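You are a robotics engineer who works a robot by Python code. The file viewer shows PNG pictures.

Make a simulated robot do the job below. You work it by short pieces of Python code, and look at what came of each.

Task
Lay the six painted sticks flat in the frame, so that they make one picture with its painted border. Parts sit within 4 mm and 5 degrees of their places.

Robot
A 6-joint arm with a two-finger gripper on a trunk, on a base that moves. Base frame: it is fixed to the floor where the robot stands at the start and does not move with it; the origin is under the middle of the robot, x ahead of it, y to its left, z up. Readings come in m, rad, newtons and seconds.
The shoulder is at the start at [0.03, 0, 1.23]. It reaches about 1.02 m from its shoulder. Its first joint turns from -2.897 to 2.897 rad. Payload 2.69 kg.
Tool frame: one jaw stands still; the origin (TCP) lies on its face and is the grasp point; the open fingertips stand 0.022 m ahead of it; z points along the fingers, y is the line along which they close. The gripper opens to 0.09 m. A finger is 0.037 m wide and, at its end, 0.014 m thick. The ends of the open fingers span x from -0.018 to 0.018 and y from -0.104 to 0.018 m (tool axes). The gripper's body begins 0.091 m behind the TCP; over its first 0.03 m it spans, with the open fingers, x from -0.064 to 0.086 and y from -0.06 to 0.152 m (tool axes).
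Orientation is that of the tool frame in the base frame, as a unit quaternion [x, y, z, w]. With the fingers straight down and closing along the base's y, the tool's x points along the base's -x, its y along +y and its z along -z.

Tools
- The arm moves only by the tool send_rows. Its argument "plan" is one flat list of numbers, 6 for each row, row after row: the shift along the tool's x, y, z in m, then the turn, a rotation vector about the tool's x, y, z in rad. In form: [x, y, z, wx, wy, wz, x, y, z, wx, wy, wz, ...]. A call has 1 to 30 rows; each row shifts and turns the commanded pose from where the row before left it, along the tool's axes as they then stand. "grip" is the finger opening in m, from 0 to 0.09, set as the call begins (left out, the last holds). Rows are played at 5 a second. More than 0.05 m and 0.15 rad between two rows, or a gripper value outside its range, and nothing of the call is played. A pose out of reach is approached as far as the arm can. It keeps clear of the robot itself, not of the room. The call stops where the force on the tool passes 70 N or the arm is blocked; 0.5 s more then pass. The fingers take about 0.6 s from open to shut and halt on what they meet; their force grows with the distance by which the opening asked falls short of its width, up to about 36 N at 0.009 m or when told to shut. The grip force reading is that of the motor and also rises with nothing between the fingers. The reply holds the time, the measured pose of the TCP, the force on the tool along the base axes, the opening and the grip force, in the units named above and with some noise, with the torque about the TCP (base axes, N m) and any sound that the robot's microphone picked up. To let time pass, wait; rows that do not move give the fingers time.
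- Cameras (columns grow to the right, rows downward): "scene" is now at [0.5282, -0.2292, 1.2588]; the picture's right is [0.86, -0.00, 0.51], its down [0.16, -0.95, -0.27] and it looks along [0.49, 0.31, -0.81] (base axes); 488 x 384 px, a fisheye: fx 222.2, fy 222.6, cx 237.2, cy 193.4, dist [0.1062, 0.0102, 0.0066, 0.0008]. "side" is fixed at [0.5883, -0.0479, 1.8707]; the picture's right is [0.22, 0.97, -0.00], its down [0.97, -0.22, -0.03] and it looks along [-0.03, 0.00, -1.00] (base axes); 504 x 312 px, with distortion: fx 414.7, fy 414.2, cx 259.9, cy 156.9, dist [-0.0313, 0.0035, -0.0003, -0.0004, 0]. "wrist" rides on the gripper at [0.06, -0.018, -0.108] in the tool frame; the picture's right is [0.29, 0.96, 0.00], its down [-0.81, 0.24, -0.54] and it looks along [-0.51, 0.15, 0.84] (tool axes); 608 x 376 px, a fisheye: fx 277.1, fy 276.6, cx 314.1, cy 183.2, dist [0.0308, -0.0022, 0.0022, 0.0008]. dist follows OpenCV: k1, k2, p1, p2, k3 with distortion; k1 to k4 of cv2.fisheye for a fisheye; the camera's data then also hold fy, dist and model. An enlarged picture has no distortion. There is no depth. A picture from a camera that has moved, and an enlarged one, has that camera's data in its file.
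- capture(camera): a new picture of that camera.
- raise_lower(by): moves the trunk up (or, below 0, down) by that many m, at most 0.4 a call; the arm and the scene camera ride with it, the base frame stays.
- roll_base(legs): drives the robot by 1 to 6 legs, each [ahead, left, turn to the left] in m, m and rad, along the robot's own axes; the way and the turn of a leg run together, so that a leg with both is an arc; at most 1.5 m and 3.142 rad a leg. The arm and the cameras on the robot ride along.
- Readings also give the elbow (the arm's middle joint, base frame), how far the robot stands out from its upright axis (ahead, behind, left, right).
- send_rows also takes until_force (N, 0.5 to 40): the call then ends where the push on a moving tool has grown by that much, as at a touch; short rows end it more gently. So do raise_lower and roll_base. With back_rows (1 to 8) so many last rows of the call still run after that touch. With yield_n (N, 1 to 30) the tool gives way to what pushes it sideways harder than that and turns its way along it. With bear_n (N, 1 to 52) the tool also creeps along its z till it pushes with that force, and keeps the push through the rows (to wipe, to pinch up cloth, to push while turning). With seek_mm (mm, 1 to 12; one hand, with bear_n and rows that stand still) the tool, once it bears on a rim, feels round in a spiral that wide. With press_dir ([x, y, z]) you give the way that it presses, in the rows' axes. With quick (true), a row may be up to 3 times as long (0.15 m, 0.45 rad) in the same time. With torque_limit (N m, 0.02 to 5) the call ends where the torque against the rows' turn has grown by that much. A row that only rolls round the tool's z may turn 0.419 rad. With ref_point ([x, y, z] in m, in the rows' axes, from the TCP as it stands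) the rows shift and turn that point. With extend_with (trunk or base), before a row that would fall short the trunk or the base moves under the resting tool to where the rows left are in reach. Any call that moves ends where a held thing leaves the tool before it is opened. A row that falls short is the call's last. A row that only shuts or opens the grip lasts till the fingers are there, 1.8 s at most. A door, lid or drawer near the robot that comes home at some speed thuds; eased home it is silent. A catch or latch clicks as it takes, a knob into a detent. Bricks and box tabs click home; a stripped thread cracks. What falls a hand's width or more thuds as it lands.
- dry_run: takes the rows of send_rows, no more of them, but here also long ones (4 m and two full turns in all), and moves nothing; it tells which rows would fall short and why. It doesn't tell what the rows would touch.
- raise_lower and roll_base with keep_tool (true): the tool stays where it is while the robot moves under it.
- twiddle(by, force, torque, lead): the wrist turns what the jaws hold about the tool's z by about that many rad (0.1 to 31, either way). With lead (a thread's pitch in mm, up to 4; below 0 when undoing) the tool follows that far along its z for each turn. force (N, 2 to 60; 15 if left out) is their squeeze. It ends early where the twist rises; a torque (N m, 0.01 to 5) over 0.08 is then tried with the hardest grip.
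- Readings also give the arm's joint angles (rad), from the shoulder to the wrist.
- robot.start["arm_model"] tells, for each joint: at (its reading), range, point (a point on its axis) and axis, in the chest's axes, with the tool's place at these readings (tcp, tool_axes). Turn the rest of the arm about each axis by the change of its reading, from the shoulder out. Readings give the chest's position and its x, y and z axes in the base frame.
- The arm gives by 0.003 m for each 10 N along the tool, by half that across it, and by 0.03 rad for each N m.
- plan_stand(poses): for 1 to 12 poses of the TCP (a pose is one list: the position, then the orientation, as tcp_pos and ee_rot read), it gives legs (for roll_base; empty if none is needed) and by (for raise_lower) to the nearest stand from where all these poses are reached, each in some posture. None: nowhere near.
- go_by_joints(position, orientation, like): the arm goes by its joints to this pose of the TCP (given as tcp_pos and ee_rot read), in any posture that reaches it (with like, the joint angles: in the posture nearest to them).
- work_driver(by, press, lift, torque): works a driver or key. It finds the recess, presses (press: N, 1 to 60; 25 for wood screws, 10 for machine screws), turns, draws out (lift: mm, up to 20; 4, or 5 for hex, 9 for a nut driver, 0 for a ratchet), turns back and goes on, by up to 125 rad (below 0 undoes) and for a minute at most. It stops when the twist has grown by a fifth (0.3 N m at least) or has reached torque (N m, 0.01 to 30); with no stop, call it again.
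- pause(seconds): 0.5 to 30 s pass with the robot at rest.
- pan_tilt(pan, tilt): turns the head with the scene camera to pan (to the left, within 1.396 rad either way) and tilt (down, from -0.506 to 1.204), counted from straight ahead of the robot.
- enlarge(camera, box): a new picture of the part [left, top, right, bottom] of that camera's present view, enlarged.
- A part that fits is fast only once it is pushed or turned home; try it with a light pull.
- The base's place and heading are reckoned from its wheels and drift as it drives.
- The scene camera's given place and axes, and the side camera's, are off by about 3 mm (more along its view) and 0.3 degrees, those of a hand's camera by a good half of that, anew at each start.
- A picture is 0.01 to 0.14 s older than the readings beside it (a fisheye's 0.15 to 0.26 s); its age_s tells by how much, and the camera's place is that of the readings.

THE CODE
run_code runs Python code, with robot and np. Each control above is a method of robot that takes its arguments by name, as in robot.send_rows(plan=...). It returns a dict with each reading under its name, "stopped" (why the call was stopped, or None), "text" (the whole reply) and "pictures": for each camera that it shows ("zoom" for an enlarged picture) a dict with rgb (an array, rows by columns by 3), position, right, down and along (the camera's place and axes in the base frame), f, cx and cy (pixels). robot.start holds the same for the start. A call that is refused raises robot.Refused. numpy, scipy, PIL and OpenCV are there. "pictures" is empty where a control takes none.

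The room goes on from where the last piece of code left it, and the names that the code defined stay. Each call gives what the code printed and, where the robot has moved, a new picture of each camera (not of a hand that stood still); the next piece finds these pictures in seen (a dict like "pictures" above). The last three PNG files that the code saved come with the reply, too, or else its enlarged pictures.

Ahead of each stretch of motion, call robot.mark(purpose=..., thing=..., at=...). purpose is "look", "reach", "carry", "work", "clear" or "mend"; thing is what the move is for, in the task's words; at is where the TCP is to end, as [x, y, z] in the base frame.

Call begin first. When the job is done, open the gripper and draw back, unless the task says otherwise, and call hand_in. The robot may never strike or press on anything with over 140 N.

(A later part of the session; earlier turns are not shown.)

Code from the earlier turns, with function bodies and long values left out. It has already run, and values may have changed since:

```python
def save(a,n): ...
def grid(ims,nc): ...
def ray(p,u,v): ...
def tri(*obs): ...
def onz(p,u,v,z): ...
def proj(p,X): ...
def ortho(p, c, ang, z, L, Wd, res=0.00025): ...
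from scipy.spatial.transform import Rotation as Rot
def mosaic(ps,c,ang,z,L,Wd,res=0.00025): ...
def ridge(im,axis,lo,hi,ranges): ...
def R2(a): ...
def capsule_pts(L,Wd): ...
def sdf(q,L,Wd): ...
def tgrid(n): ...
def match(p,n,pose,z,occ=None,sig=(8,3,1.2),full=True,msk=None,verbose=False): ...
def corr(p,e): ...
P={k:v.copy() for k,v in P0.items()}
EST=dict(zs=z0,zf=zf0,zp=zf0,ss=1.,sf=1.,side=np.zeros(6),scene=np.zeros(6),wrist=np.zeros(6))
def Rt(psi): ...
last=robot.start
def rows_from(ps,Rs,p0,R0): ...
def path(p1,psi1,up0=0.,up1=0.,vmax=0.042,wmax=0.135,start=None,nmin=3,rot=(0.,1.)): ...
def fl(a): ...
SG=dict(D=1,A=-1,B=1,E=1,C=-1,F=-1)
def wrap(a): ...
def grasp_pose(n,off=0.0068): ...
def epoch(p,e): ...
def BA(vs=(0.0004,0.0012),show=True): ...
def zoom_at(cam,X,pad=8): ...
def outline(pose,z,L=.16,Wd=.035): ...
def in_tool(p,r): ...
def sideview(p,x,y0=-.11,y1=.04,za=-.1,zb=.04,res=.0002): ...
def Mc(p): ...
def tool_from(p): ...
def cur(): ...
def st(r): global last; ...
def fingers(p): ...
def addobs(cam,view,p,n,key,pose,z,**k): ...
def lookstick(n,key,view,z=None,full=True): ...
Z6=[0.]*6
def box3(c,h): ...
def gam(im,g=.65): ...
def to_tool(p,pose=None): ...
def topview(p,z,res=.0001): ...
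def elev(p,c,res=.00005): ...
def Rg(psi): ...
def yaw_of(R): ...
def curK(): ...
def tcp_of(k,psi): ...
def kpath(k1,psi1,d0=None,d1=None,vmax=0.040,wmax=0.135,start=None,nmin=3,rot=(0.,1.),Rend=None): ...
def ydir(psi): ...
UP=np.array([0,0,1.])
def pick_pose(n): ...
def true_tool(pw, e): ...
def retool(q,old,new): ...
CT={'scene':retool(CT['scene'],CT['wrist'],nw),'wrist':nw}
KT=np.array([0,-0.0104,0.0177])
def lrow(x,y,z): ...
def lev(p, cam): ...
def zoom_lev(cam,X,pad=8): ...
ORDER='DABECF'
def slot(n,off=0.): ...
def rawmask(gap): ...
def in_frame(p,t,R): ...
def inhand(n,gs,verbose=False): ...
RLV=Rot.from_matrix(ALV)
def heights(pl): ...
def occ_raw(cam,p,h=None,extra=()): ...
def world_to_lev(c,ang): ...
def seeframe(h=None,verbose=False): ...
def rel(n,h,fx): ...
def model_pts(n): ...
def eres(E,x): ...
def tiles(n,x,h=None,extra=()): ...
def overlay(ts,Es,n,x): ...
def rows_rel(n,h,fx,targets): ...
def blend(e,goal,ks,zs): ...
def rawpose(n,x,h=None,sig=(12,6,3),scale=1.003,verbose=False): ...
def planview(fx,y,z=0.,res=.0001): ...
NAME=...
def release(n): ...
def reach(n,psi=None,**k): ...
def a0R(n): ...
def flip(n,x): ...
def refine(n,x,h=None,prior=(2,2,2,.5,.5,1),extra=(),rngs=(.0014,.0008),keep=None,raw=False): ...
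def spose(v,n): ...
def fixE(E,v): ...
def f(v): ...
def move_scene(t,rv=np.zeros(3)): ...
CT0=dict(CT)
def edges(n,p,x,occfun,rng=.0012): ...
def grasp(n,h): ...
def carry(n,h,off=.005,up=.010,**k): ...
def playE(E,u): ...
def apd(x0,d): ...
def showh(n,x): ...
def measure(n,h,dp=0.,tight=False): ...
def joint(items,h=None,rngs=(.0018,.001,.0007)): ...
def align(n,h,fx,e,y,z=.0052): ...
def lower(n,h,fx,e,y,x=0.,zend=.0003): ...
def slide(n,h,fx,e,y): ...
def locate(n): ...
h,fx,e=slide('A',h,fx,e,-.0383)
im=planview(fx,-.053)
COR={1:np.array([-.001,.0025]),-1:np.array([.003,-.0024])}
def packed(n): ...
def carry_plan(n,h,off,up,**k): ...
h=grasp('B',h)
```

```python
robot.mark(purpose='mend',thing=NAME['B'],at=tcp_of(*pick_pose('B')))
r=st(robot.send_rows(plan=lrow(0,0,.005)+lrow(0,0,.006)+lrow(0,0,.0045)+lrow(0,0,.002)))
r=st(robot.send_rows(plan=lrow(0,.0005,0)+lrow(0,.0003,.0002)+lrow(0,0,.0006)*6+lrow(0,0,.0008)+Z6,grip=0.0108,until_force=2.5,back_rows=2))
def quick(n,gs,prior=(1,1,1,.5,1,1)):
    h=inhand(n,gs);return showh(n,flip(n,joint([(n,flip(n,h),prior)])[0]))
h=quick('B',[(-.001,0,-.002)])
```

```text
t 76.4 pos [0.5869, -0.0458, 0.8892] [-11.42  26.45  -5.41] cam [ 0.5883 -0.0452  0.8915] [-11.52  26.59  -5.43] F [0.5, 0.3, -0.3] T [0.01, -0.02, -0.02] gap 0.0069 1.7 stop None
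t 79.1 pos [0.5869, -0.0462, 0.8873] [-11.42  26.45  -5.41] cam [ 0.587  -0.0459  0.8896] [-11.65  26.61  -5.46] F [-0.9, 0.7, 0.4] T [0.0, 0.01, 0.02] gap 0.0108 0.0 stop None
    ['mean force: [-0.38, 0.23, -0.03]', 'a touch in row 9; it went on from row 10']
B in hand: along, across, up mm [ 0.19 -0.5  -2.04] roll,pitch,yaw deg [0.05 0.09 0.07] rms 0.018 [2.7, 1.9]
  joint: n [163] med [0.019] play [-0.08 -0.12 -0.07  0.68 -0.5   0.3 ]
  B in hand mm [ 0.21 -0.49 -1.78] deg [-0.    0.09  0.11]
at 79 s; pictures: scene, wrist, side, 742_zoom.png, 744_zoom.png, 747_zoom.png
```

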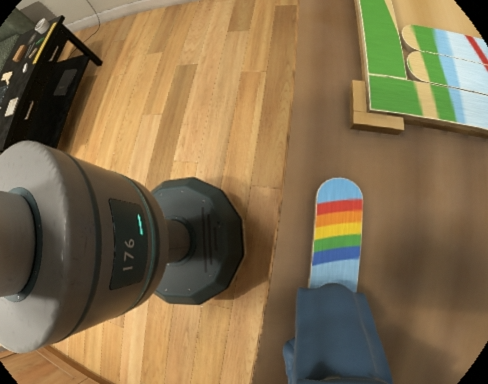

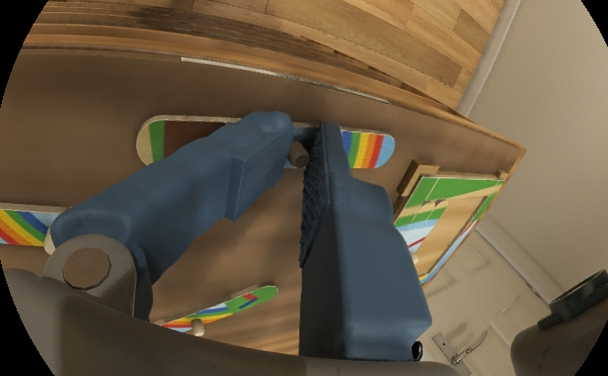

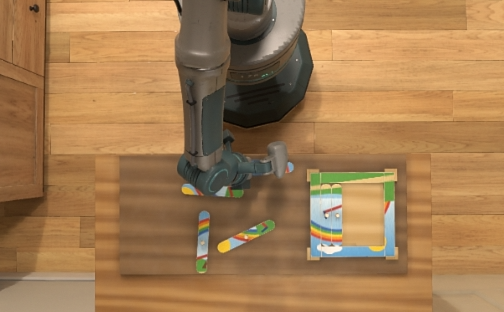

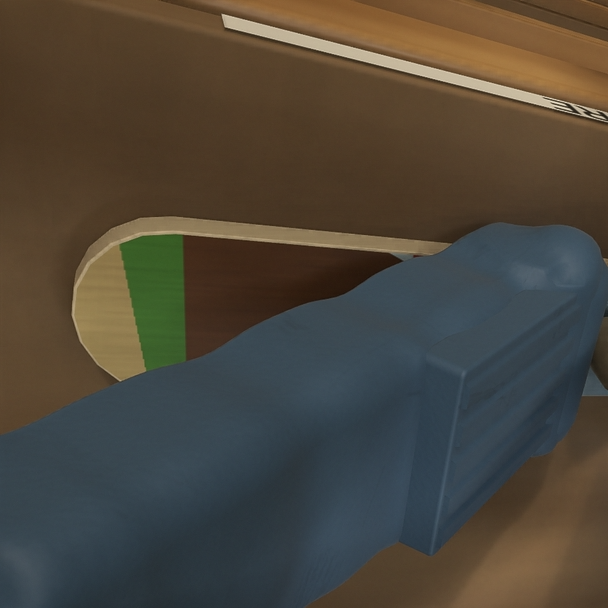

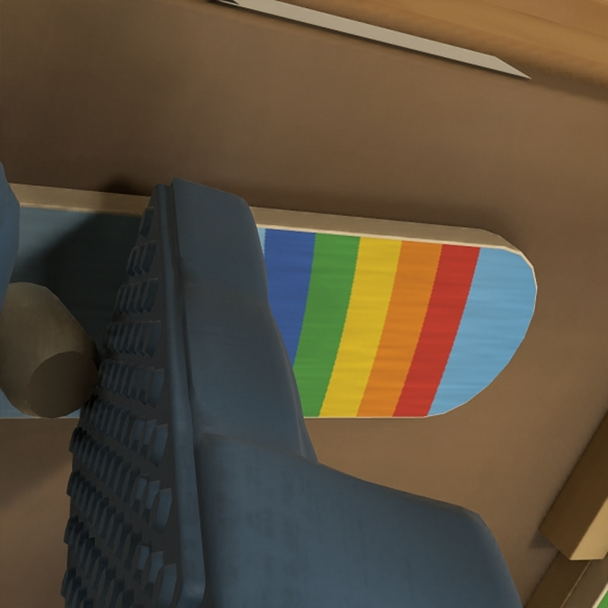

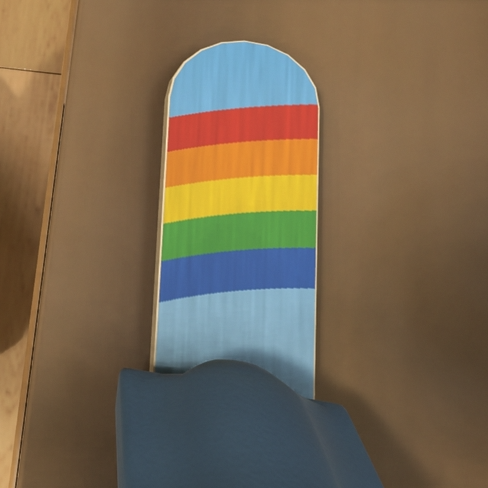

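```python
def squeeze(n,dy=0.):
    st(robot.send_rows(plan=lrow(0,dy,.0008)+lrow(0,0,.0008)))
    r=st(robot.send_rows(plan=lrow(0,0,.0006)+Z6*2,grip=0.0062))
    h=quick(n,[(0,0,-.001)]);return h
def lift(n,h):
    assert last['finger_force']>4.5 and h[2]>-.0014,'shallow grip'
    robot.mark(purpose='carry',thing=NAME[n],at=tcp_of(*slot(n)))
    r=st(robot.send_rows(plan=lrow(0,0,-.001)+lrow(0,0,-.0025)+lrow(0,0,-.0045)+lrow(0,0,-.007)+lrow(0,0,-.005)+Z6*2))
    return quick(n,[(-.0005,h[1],-.001,0,p,h[5]) for p in(.05,.02,.08,.12)])
h=squeeze('B',.0007);h=lift('B',h)
```

```text
t 79.7 pos [0.5869, -0.0463, 0.8872] [-11.68  26.46  -5.48] cam [ 0.5869 -0.046   0.8895] [-11.65  26.51  -5.48] F [0.7, -0.1, 7.1] T [-0.08, 0.07, 0.02] gap 0.0108 0.1 stop None
t 80.7 pos [0.5883, -0.0452, 0.8857] [-11.65  26.39  -5.93] cam [ 0.588  -0.0446  0.8879] [-11.76  26.41  -5.96] F [-0.3, -0.6, 2.9] T [0.0, 0.0, 0.0] gap 0.0075 7.6 stop None
    ['mean force: [-0.52, -1.23, 2.45]']
B in hand: along, across, up mm [ 0.08 -0.5  -0.78] roll,pitch,yaw deg [0.66 0.   0.18] rms 0.023 [2.8, 2.0]
  joint: n [163] med [0.017] play [-0.08 -0.16 -0.12  0.68 -0.38  0.37]
  B in hand mm [ 0.06 -0.48 -0.5 ] deg [0.57 0.07 0.19]
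t 82.2 pos [0.588, -0.0452, 0.904] [-11.64  26.28  -5.92] cam [ 0.5881 -0.0429  0.9047] [-11.57  26.48  -5.79] F [0.1, 0.4, 0.2] T [-0.02, 0.01, 0.02] gap 0.0075 7.3 stop None
    ['mean force: [0.1, 0.61, 0.08]']
B in hand: along, across, up mm [ 0.05 -0.58 -0.79] roll,pitch,yaw deg [0.81 0.03 0.28] rms 0.038 [2.9, 2.2]
  joint: n [163] med [0.016] play [-0.13 -0.13  0.1   0.63 -0.59  0.1 ]
  B in hand mm [ 0.03 -0.48 -0.44] deg [0.54 0.09 0.2 ]
at 82 s; pictures: scene, wrist, side, 773_zoom.png, 775_zoom.png, 778_zoom.png
```

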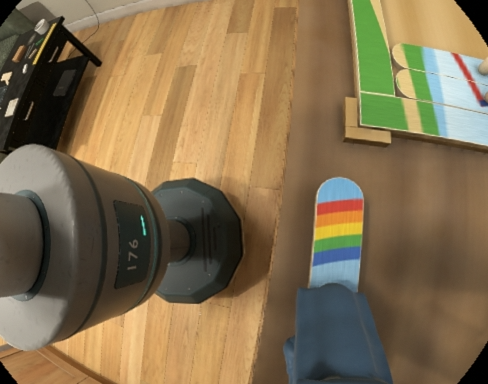

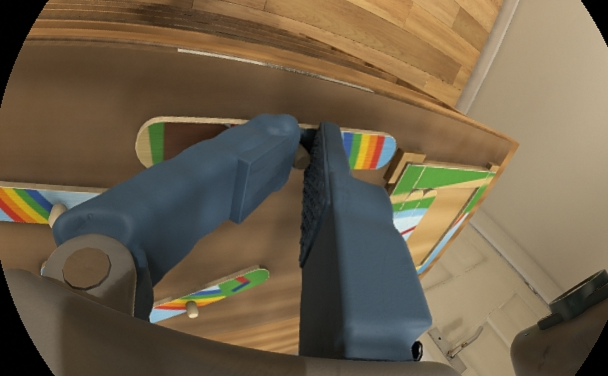

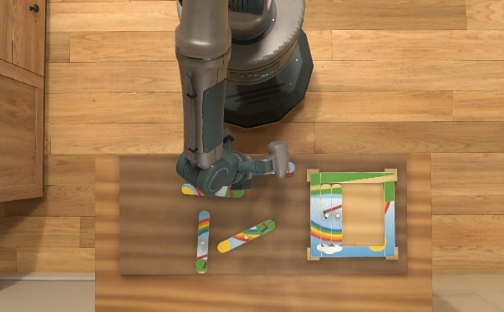

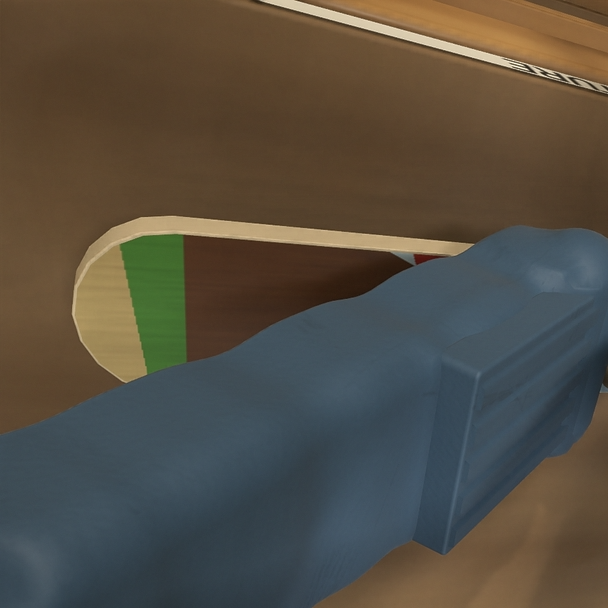

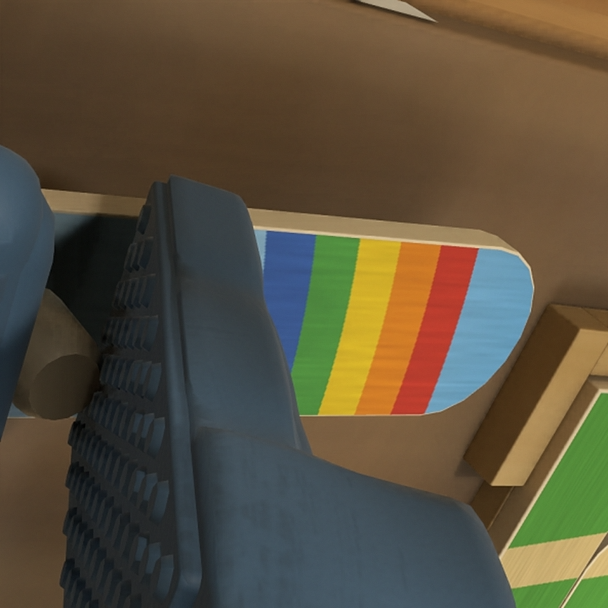

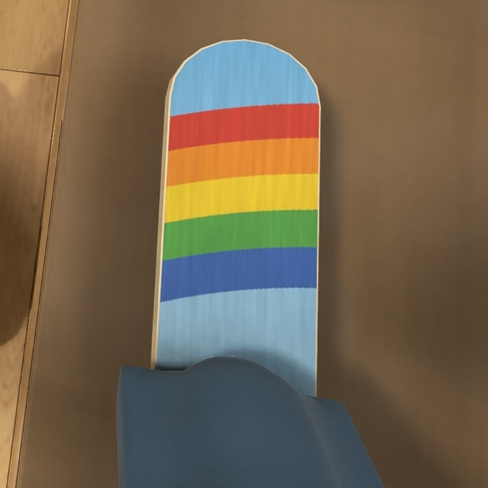

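```python
h,fx,e=carry('B',h,off=.004,up=.009);save(planview(fx,e[1]-.008),'a.png')
```

```text
19 every row is in reach
t 86.7 pos [0.743, 0.131, 0.9029] [-101.33   -6.23  -26.13] cam [0.745  0.1304 0.9038] [-101.21   -6.25  -26.3 ] F [-0.7, 0.0, -0.6] T [0.0, -0.02, 0.01] gap 0.0075 7.1 stop None
    ['mean force: [0.16, -0.54, -0.07]']
[-0.33, 0.354, 0.0, 1.944, -0.541, 0.497, 2.557]
  fr seen: rms 0.342 [(9.0, 4), (11.5, 5)]
  frame vs expected mm [-0.24  1.38 -2.13] [-0.27 -0.06 -0.13]
  joint: n [162, 304] med [0.026, 0.036] play [-0.64  0.77  0.1  -0.31  0.41  1.17]
  B in hand mm [ 0.07 -0.58 -0.57] deg [0.38 0.23 0.2 ]
   B in frame mm [ -0.06 -10.78  10.93] deg [-0.15  0.19 -0.  ]
at 87 s; pictures: scene, wrist, side, a.png
```

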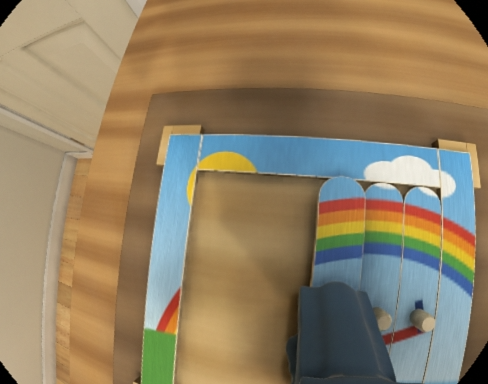

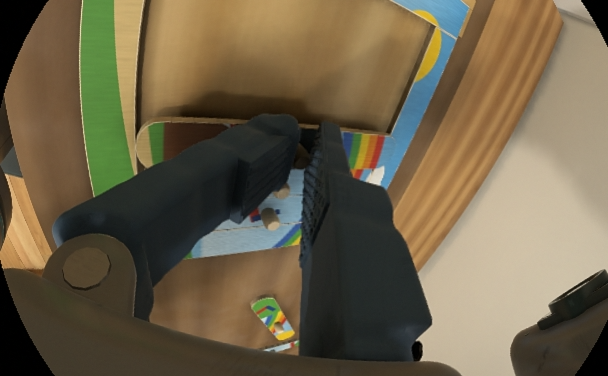

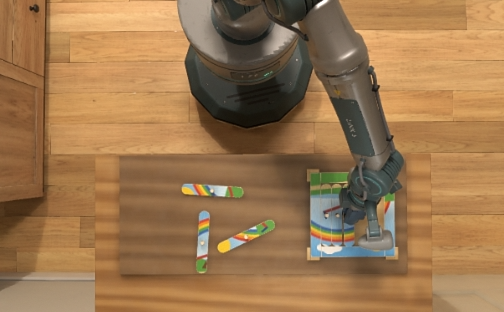

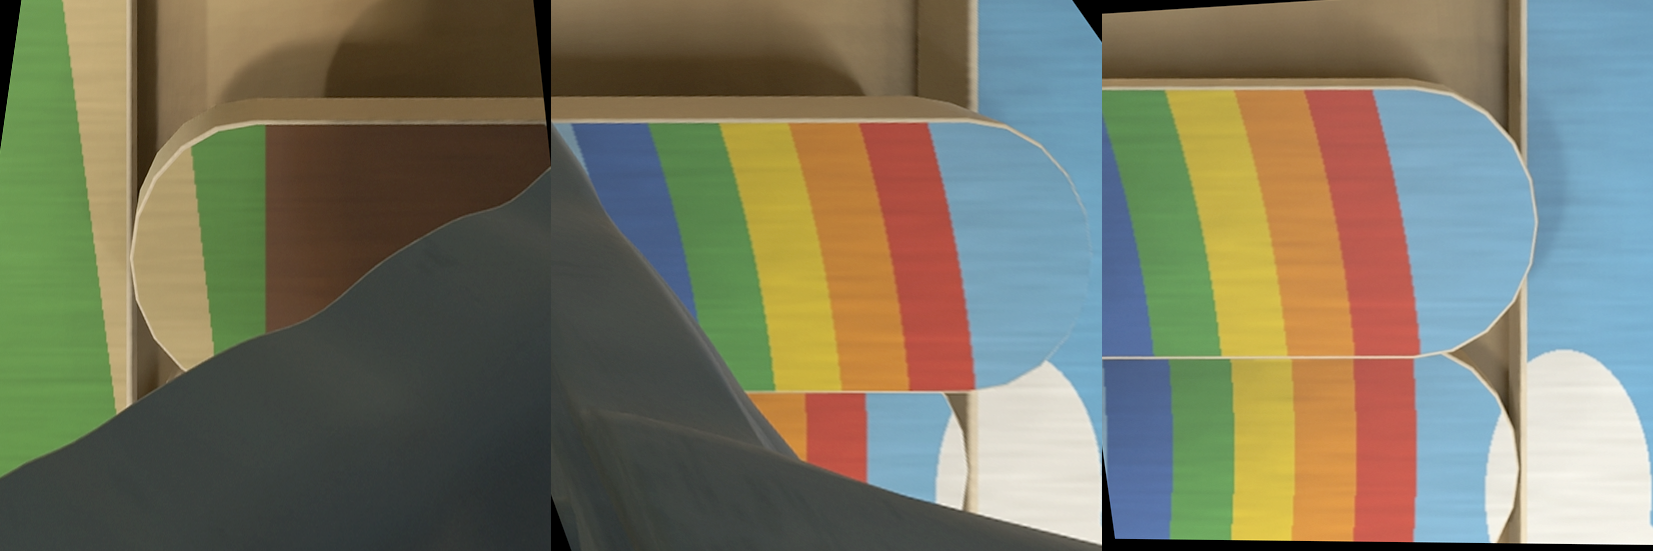

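```python
def lower(n,h,fx,e,y,x=0.,zend=.0002):
    goal=np.r_[x,y,0,e[3]/2,e[4]/2,0];zs=[e[2]+(zend-e[2])*k for k in(.12,.38,.64,.85,1)]
    st(robot.send_rows(plan=rows_rel(n,h,fx,blend(e,goal,[.65,1,1,1,1],zs))+Z6*2,until_force=3))
    return measure(n,h)
def flush(e): return abs(e[2])<.0011 and abs(e[4])<.012 and abs(e[3])<.03
h,fx,e=lower('B',h,fx,e,-.0108,x=-.0002)
if flush(e): h,fx,e=slide('B',h,fx,e,-.0137)
save(planview(fx,e[1]-.012),'a.png')
```

```text
t 88.6 pos [0.7442, 0.1314, 0.8927] [-101.33   -6.23  -26.13] cam [0.7426 0.1314 0.8941] [-101.23   -6.37  -26.42] F [-0.3, -0.5, 0.4] T [0.01, -0.02, 0.03] gap 0.0075 6.8 stop stopped in row 7: the force on the tool changed by as much as was asked; the commanded pose now lies on the row's line, as far along as the tool got
    ['mean force: [-0.1, 0.06, 0.54]', "stopped in row 7: the force on the tool changed by as much as was asked; the commanded pose now lies on the row's line, as far along as the tool got"]
  fr seen: rms 0.337 [(8.7, 4), (10.6, 5)]
  frame vs expected mm [-2.38  3.1  -0.76] [-0.29 -0.09 -0.21]
  joint: n [164, 301] med [0.022, 0.05] play [-0.69  0.78  0.03  0.02  0.32  0.08]
  B in hand mm [ 0.1  -0.54 -0.5 ] deg [0.38 0.12 0.12]
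   B in frame mm [ -0.33 -12.1    0.2 ] deg [-0.16  0.11 -0.01]
t 89.7 pos [0.7437, 0.1291, 0.8936] [-101.33   -6.23  -26.13] cam [0.743  0.1296 0.8945] [-101.3    -6.22  -26.42] F [0.2, 0.2, 1.1] T [0.02, -0.01, 0.01] gap 0.0075 7.3 stop None
    ['mean force: [-0.05, 0.07, 1.14]']
  fr seen: rms 0.318 [(8.7, 4), (10.8, 5)]
  frame vs expected mm [-2.32  2.7  -0.43] [-0.24 -0.14 -0.24]
  joint: n [164, 302] med [0.026, 0.051] play [-0.64  0.74  0.02  0.11  0.26 -0.33]
  B in hand mm [ 0.14 -0.56 -0.55] deg [0.35 0.15 0.12]
   B in frame mm [  0.38 -13.23   0.18] deg [-0.19  0.14  0.01]
at 90 s; pictures: scene, wrist, side, a.png
```

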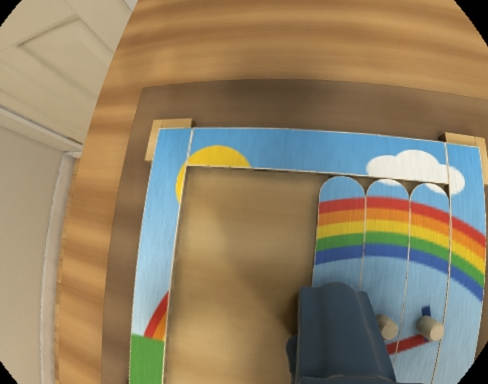

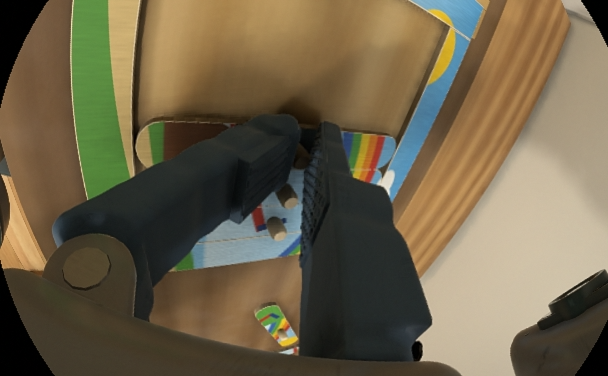

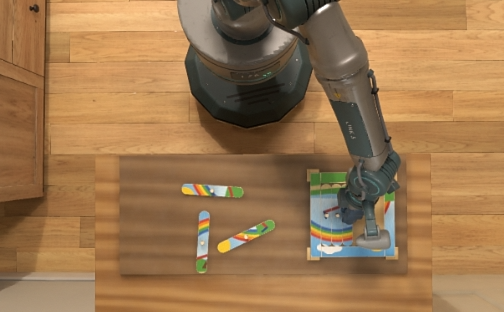

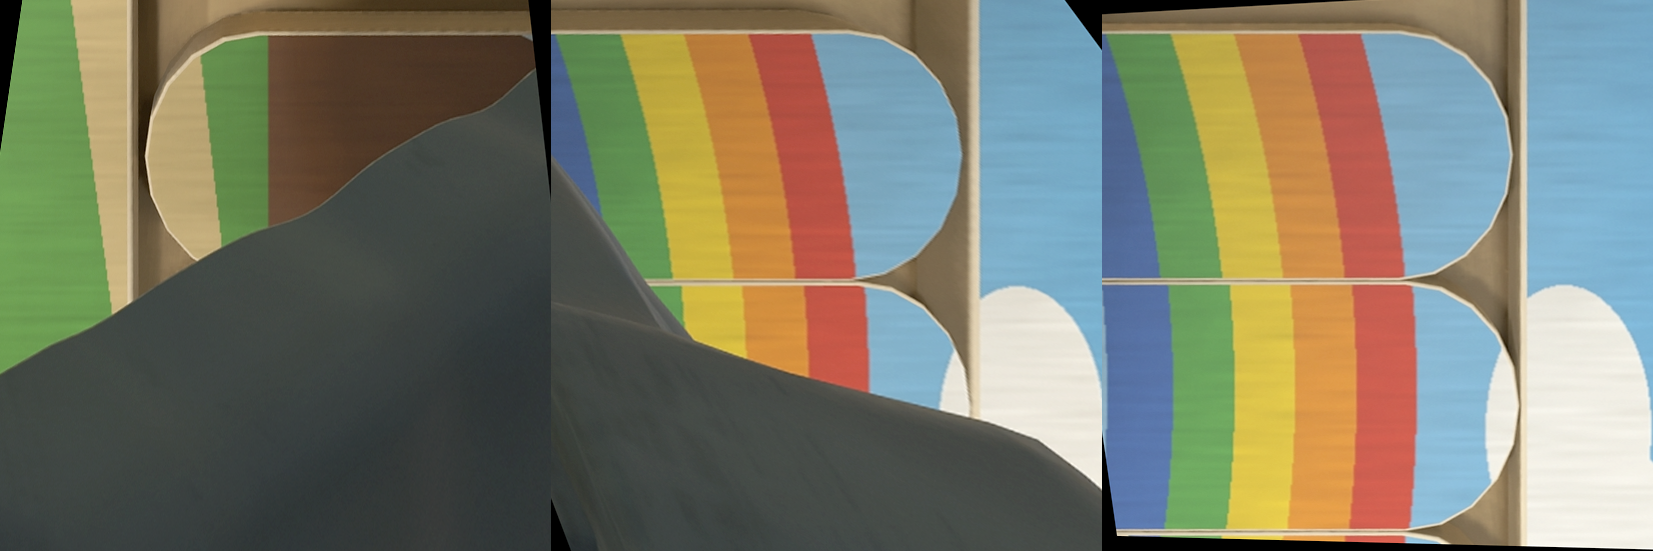

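```python
def release(n):
    robot.mark(purpose='clear',thing=NAME[n],at=fl(cur()[0]+UP*.02))
    return st(robot.send_rows(plan=lrow(0,0,-.0006)+lrow(0,.0003,-.001)+lrow(0,.0005,-.004)+lrow(0,0,-.008)+lrow(0,0,-.008),grip=0.0108))
def descend(n,h):
    dx,dy,H=h[1],h[0]+.0006,-h[2]-.0045
    pl=lrow(dx*.5,dy*.55,H*.17)+lrow(dx*.4,dy*.4,H*.27)+lrow(dx*.1,dy*.05,H*.27)+lrow(0,0,H*.19)+lrow(0,0,H*.1)+lrow(0,0,.0008)*10
    r=st(robot.send_rows(plan=pl,until_force=2.5))
    h=quick(n,[(-.001,0,-.002),(0,0,-.004),(0,0,-.009),(0,0,-.014)])
    assert h[2]>-0.0026,'too high'
    return h
SG['E']=-1
release('B');reach('E');h=locate('E')
z=robot.enlarge(camera='side',box=[282,168,424,258])['pictures']['zoom'];save(z['rgb'],'b.png')
h=descend('E',h);h=squeeze('E');h=lift('E',h)
```

```text
t 91.2 pos [0.7445, 0.1303, 0.9141] [-101.33   -6.23  -26.13] cam [0.7445 0.1301 0.9156] [-101.27   -6.29  -26.36] F [-0.8, -0.2, -0.2] T [-0.01, 0.01, 0.0] gap 0.0109 0.0 stop None
14 every row is in reach
t 94.9 pos [0.7305, -0.2279, 0.9078] [-103.9    -7.11  -26.21] cam [ 0.7299 -0.2285  0.9093] [-103.93   -7.16  -26.16] F [0.0, -0.5, 1.1] T [0.0, -0.02, 0.0] gap 0.0109 0.0 stop None
    ['mean force: [-0.1, -0.34, -0.26]']
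[0.417, 0.354, 0.0, 1.929, 0.169, 0.393, 1.285]
  expected [ -1.8498   0.6127 -21.3926] [0.1468 0.0549 0.0146]
E in hand: along, across, up mm [ -1.04   3.71 -23.34] roll,pitch,yaw deg [-1.43 -1.11 -0.04] rms 0.35 [3.9, 5.7]
  joint: n [152] med [0.025] play [-0.54  0.84  0.27  2.34  1.64  0.1 ]
  E in hand mm [ -1.74   4.79 -21.18] deg [-0.14 -0.04 -0.17]
t 97.8 pos [0.7289, -0.2217, 0.8877] [-104.01   -7.01  -25.96] cam [ 0.7296 -0.2214  0.8882] [-103.82   -6.99  -26.2 ] F [0.1, -0.9, 2.7] T [-0.02, 0.04, 0.03] gap 0.0104 0.0 stop stopped in row 12: the force on the tool changed by as much as was asked; the commanded pose now lies on the row's line, as far along as the tool got
    ["stopped in row 12: the force on the tool changed by as much as was asked; the commanded pose now lies on the row's line, as far along as the tool got"]
E in hand: along, across, up mm [-0.06 -0.94 -1.73] roll,pitch,yaw deg [ 0.11  0.05 -0.26] rms 0.011 [4.1]
  joint: n [122] med [0.022] play [ 0.1  -0.39 -0.31 -0.87  0.01  0.04]
  E in hand mm [-0.02 -0.94 -1.61] deg [-0.13 -0.11 -0.21]
t 98.2 pos [0.7287, -0.222, 0.8876] [-104.02   -6.94  -26.05] cam [ 0.7294 -0.2216  0.8882] [-103.84   -6.98  -26.21] F [-0.2, 1.2, 3.9] T [0.05, 0.08, 0.02] gap 0.0104 0.0 stop None
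t 99.9 pos [0.7305, -0.2235, 0.8866] [-104.06   -7.07  -26.29] cam [ 0.7299 -0.224   0.8871] [-103.86   -7.18  -26.54] F [-0.5, 0.9, 3.6] T [-0.04, -0.11, -0.02] gap 0.0063 35.9 stop None
    ['mean force: [-0.71, 0.92, 4.01]']
E in hand: along, across, up mm [ 0.23 -0.85 -0.82] roll,pitch,yaw deg [ 0.11  0.25 -0.24] rms 0.021 [4.2, 6.0]
  joint: n [128] med [0.024] play [-0.01 -0.    0.02  0.06  0.09 -0.14]
  E in hand mm [ 0.22 -0.78 -0.57] deg [-0.14  0.17 -0.25]
t 101.5 pos [0.7301, -0.2238, 0.9046] [-104.1    -6.97  -26.06] cam [ 0.7293 -0.2239  0.9062] [-104.04   -7.06  -26.23] F [-0.7, 0.6, -0.5] T [-0.02, 0.04, 0.02] gap 0.0061 0.0 stop stopped in row 7: the held thing left the tool; the commanded pose is now the measured one
    ['mean force: [0.01, 0.11, 0.63]', 'stopped in row 7: the held thing left the tool; the commanded pose is now the measured one']
E in hand: along, across, up mm [  4.09  -0.08 -16.27] roll,pitch,yaw deg [-0.1   2.87 -4.43] rms 0.0 [5.9]
  joint: n [130] med [0.028] play [ 0.08 -0.14 -0.02 -0.48 -0.06 -0.29]
  E in hand mm [  4.03  -0.91 -19.19] deg [-0.35 -0.01 -3.93]
at 102 s; pictures: scene, wrist, side, b.png
```

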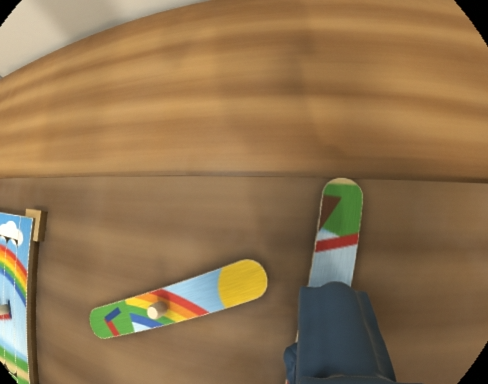

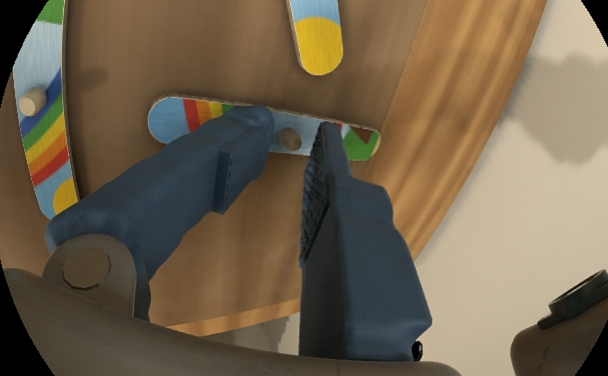

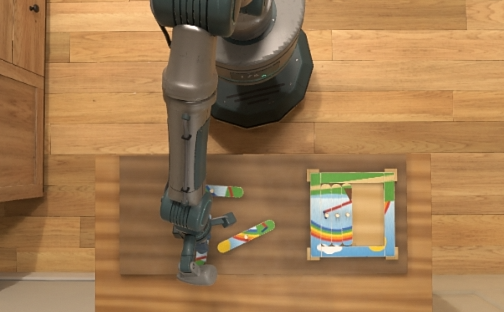

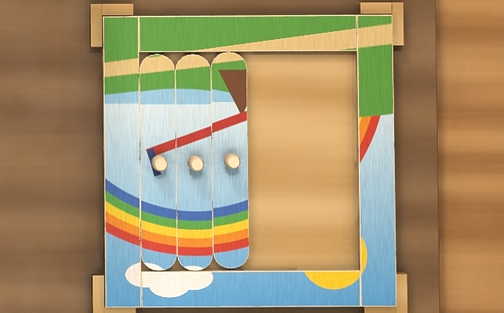

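```python
def descend(n,h,grip=None,ks=(.55,.95,1,1,1),fz=(.17,.44,.71,.9,1)):
    H=-h[2]-.0045;t0=RLV.apply(-KT);ps=[];Rs=[]
    for k,z in zip(ks,fz):
        D=Rot.from_euler('z',h[5]*k);ps.append(D.apply(t0)+[(h[0]+.0008)*k,h[1]*k,-H*z]);Rs.append(D*RLV)
    pl=rows_from(ps,Rs,t0,RLV)+lrow(0,0,.0008)*10+lrow(0,0,.0008)+Z6
    r=st(robot.send_rows(plan=pl,until_force=2.5,back_rows=2,**({} if grip is None else dict(grip=grip))))
    h=quick(n,[(-.001,0,-.002),(0,0,-.004),(0,0,-.009),(0,0,-.014)])
    assert h[2]>-0.0026,'too high'
    return h
def lift(n,h):
    assert 4.5<last['finger_force']<13 and h[2]>-.0014,'odd grip'
    robot.mark(purpose='carry',thing=NAME[n],at=tcp_of(*slot(n)))
    r=st(robot.send_rows(plan=lrow(0,0,-.001)+lrow(0,0,-.0025)+lrow(0,0,-.0045)+lrow(0,0,-.007)+lrow(0,0,-.005)+Z6*2))
    return quick(n,[(-.0005,h[1],-.001,0,p,h[5]) for p in(.0,.05,.08,.12)])
robot.mark(purpose='mend',thing=NAME['E'],at=tcp_of(*pick_pose('E')))
h=descend('E',h,grip=.0108,ks=(.5,.9,1,1,1,1),fz=(.03,.12,.3,.6,.87,1))
h=squeeze('E');h=lift('E',h)
```

```text
t 105.0 pos [0.7338, -0.2263, 0.8873] [-107.66   -8.48  -25.48] cam [ 0.7329 -0.2265  0.8882] [-107.47   -8.54  -25.53] F [0.1, 0.8, 1.4] T [0.0, 0.0, -0.03] gap 0.0108 0.1 stop None
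    ['a touch in row 13; it went on from row 17']
E in hand: along, across, up mm [-0.57  0.04 -2.06] roll,pitch,yaw deg [-0.14 -0.41 -0.19] rms 0.068 [4.5, 5.8]
  joint: n [125] med [0.022] play [-0.07  0.14  0.03  0.47  0.37  0.19]
  E in hand mm [-0.68  0.28 -1.58] deg [-0.27 -0.34 -0.23]
t 105.7 pos [0.7335, -0.2264, 0.887] [-107.66   -8.48  -25.48] cam [ 0.7326 -0.2265  0.8879] [-107.48   -8.56  -25.52] F [-0.6, 1.9, 4.6] T [0.02, 0.13, -0.02] gap 0.0102 0.0 stop None
t 106.7 pos [0.7323, -0.2255, 0.8862] [-107.63   -8.56  -25.98] cam [ 0.7326 -0.2261  0.888 ] [-107.51   -8.57  -26.09] F [-0.4, 1.0, 4.5] T [-0.03, -0.02, -0.01] gap 0.0077 12.1 stop None
    ['mean force: [-1.1, 1.21, 4.14]']
E in hand: along, across, up mm [-0.23  0.39 -0.4 ] roll,pitch,yaw deg [-0.24  0.33 -0.2 ] rms 0.012 [4.2, 5.6]
  joint: n [129] med [0.021] play [-0.01 -0.02  0.04  0.04 -0.   -0.  ]
  E in hand mm [-0.24  0.39 -0.24] deg [-0.42  0.15 -0.17]
t 108.2 pos [0.7336, -0.2249, 0.9057] [-107.63   -8.56  -25.98] cam [ 0.7335 -0.2257  0.9061] [-107.45   -8.65  -26.01] F [0.6, 1.0, 0.0] T [0.0, -0.03, -0.01] gap 0.0077 11.4 stop None
    ['mean force: [0.32, -0.07, -0.15]']
E in hand: along, across, up mm [-0.24  0.3  -0.46] roll,pitch,yaw deg [-0.06  0.35 -0.17] rms 0.015 [4.1, 5.6]
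  joint: n [129] med [0.022] play [ 0.02 -0.02 -0.07 -0.    0.08  0.02]
  E in hand mm [-0.25  0.37 -0.26] deg [-0.47  0.26 -0.18]
at 108 s; pictures: scene, wrist, side, 994_zoom.png, 996_zoom.png, 999_zoom.png
```

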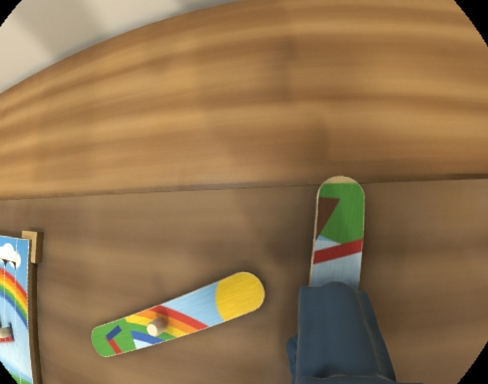

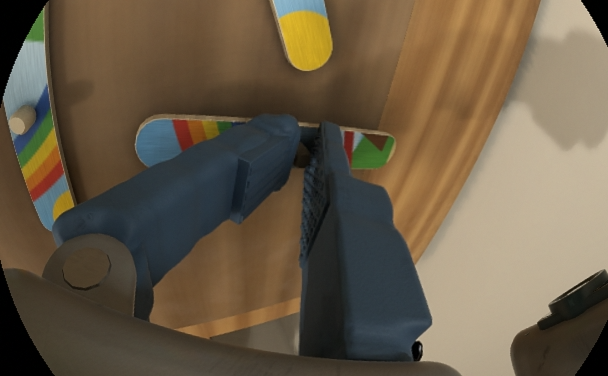

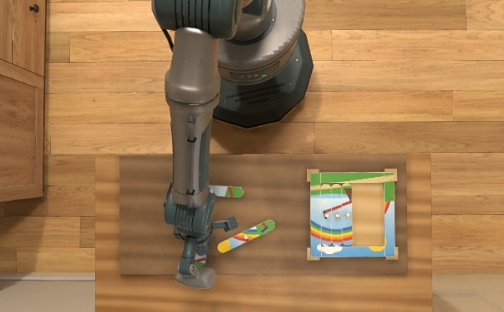

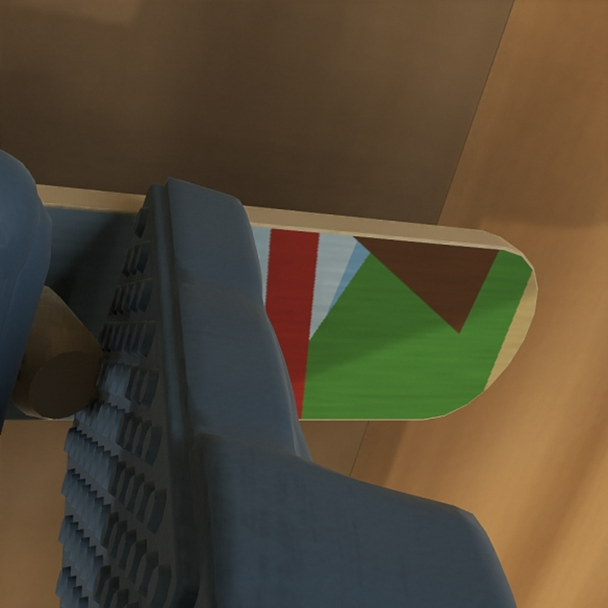

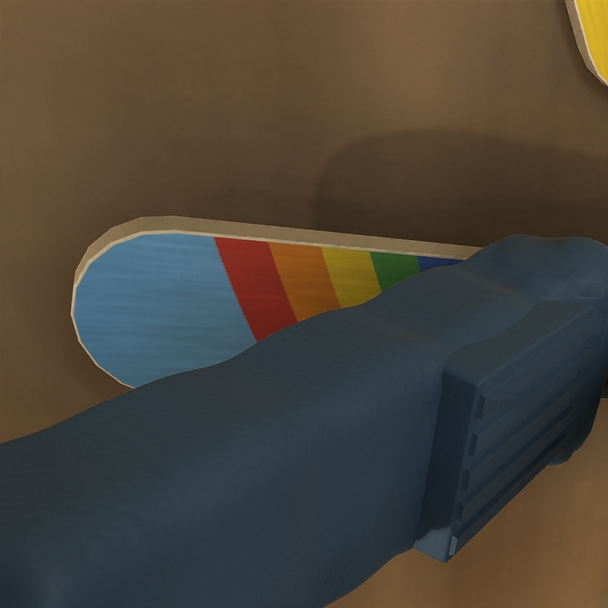

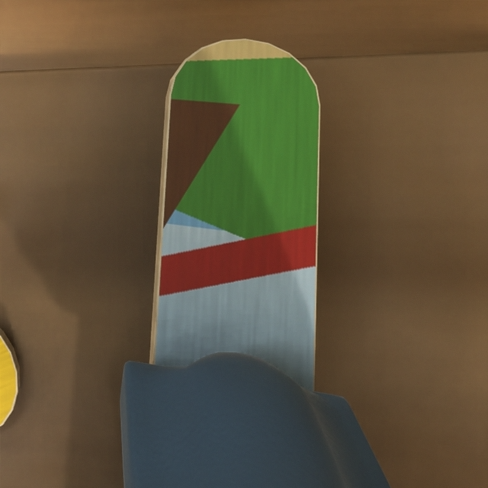

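```python
def carry(n,h,off=.004,up=.008,wmax=.125):
    c,_=slot(n);d=c-curK()[0];d[2]=0;d/=np.linalg.norm(d)
    pl=carry_plan(n,h,off,up,d0=UP*.055+d*.02,d1=UP*.065,vmax=.034,wmax=wmax,rot=(0.02,.92))+Z6*2
    print(np.linalg.norm(np.reshape(pl,(-1,2,3)),axis=2).max(0),np.round(heights(pl)[:,2],3))
    t=robot.dry_run(plan=pl[:180])['text'];print(len(pl)//6,t);assert 'every row' in t
    for i in range(0,len(pl),180):
        r=st(robot.send_rows(plan=pl[i:i+180]));assert not r['stopped']
    print(r['joint angles'])
    return measure(n,h)
h,fx,e=carry('E',h,wmax=.146);save(planview(fx,e[1]-.008),'a.png')
```

```text
[0.0238 0.1442] [0.892 0.902 0.909 0.914 0.917 0.92  0.922 0.924 0.925 0.927 0.928 0.928 0.929 0.929 0.929 0.928 0.927 0.926 0.925 0.923 0.921 0.917 0.912 0.902 0.888 0.882
 0.882 0.882]
28 every row is in reach
t 114.6 pos [0.7525, 0.1513, 0.9013] [78.33  5.69 27.25] cam [0.7527 0.1521 0.9015] [78.38  5.76 27.45] F [0.5, 0.0, -0.5] T [0.01, 0.01, -0.02] gap 0.0077 11.0 stop None
    ['mean force: [0.01, -0.02, -0.1]']
[-0.187, 0.833, 0.0, 1.11, 0.183, 1.646, -1.185]
  fr seen: rms 0.037 [(10.8, 5)]
  frame vs expected mm [-0.92  2.65 -1.02] [ 0.05  0.09 -0.11]
  joint: n [130, 295] med [0.036, 0.044] play [-1.21 -0.93 -0.12 -0.14 -0.82  0.15]
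  E in hand mm [-0.25  0.37 -0.25] deg [-0.66  0.31 -0.16]
   E in frame mm [ 1.86 15.31  8.52] deg [ 0.3   0.53 -0.41]
at 115 s; pictures: scene, wrist, side, a.png
```

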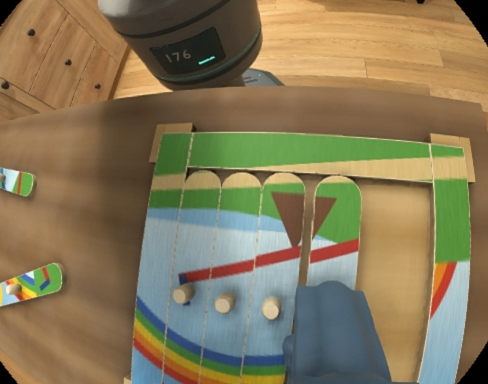

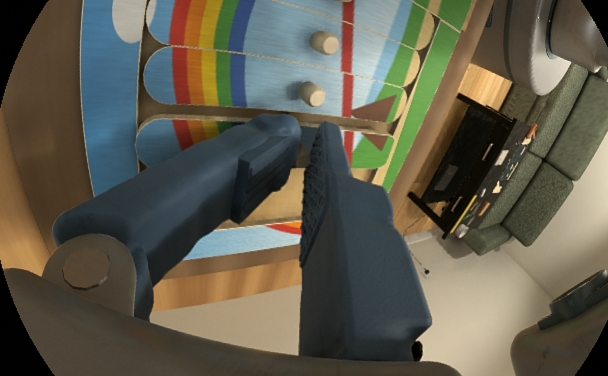

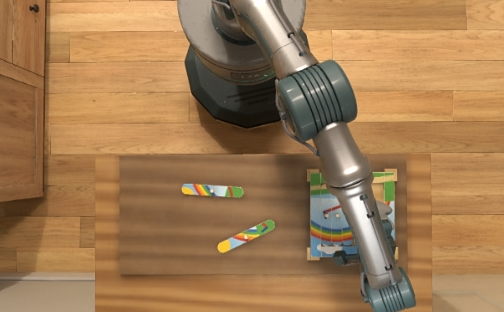

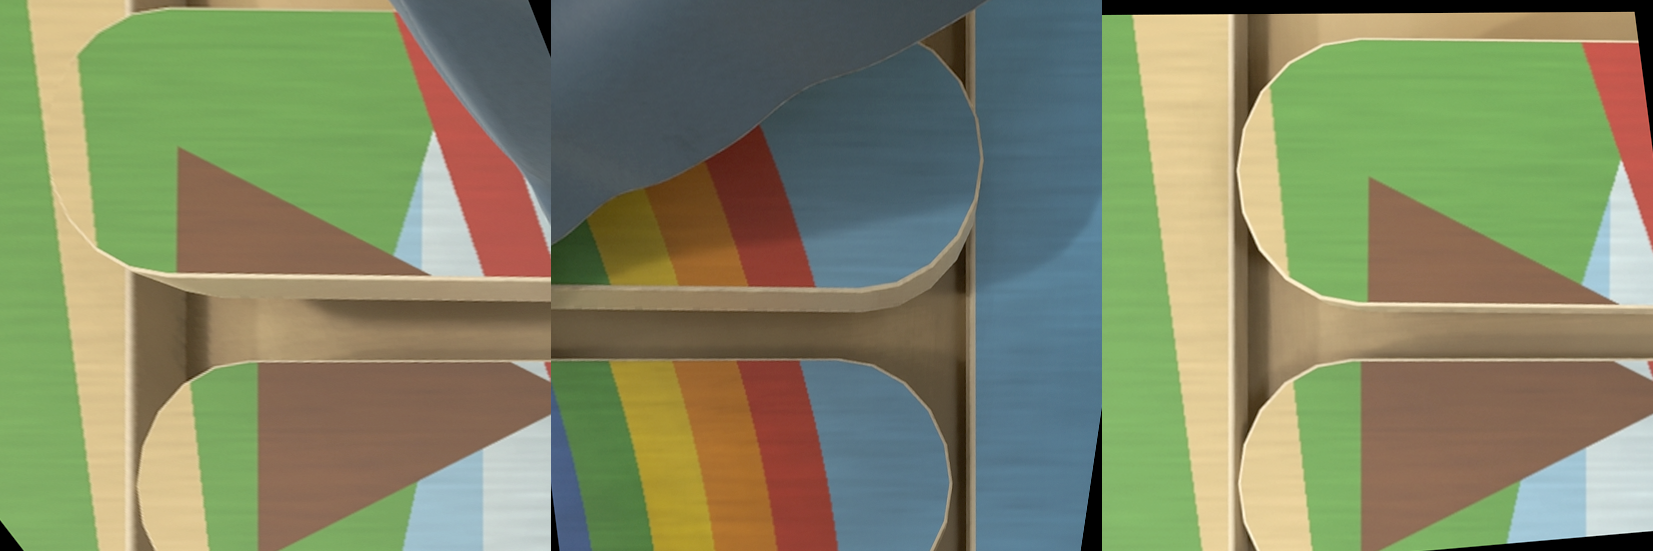

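```python
def lower(n,h,fx,e,y,x=0.,zend=.0004):
    goal=np.r_[x,y,0,0,0,0];zs=[e[2]+(zend-e[2])*k for k in(.08,.28,.56,.84,1)]
    st(robot.send_rows(plan=rows_rel(n,h,fx,blend(e,goal,[.65,1,1,1,1],zs))+Z6*2,until_force=3))
    return measure(n,h)
h,fx,e=lower('E',h,fx,e,.0148,x=.0001)
if flush(e): h,fx,e=slide('E',h,fx,e,.0114)
save(planview(fx,e[1]-.012),'a.png')
```

```text
t 116.1 pos [0.7504, 0.151, 0.8922] [78.42  5.04 26.91] cam [0.7495 0.151  0.8939] [78.59  5.05 27.08] F [0.1, 0.5, -1.2] T [0.04, 0.03, -0.02] gap 0.0077 11.7 stop None
    ['mean force: [-0.36, 0.0, -0.49]']
  fr seen: rms 0.049 [(11.0, 5)]
  frame vs expected mm [ 0.73  2.24 -0.59] [ 0.06  0.12 -0.09]
  joint: n [130, 282] med [0.021, 0.043] play [-1.19 -1.04 -0.05  0.17 -0.71  0.1 ]
  E in hand mm [-0.25  0.37 -0.24] deg [-0.64  0.34 -0.19]
   E in frame mm [ 0.73 13.    0.45] deg [-0.18  0.05  0.05]
t 117.3 pos [0.7492, 0.1499, 0.8934] [78.42  5.04 26.91] cam [0.7489 0.1497 0.8947] [78.59  5.08 27.08] F [-0.2, -0.6, -1.8] T [0.0, -0.01, 0.01] gap 0.0077 11.4 stop None
    ['mean force: [-0.27, 0.48, -0.52]']
  fr seen: rms 0.406 [(13.0, 4), (11.0, 5)]
  frame vs expected mm [-0.46  1.76 -0.4 ] [ 0.13  0.36 -0.17]
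  joint: n [126, 284] med [0.026, 0.042] play [-1.31 -0.79  0.05 -0.74 -1.15  0.24]
  E in hand mm [-0.28  0.36 -0.2 ] deg [-0.83  0.41 -0.21]
   E in frame mm [-0.24 11.48  0.98] deg [-0.04 -0.06  0.03]
at 117 s; pictures: scene, wrist, side, a.png
```

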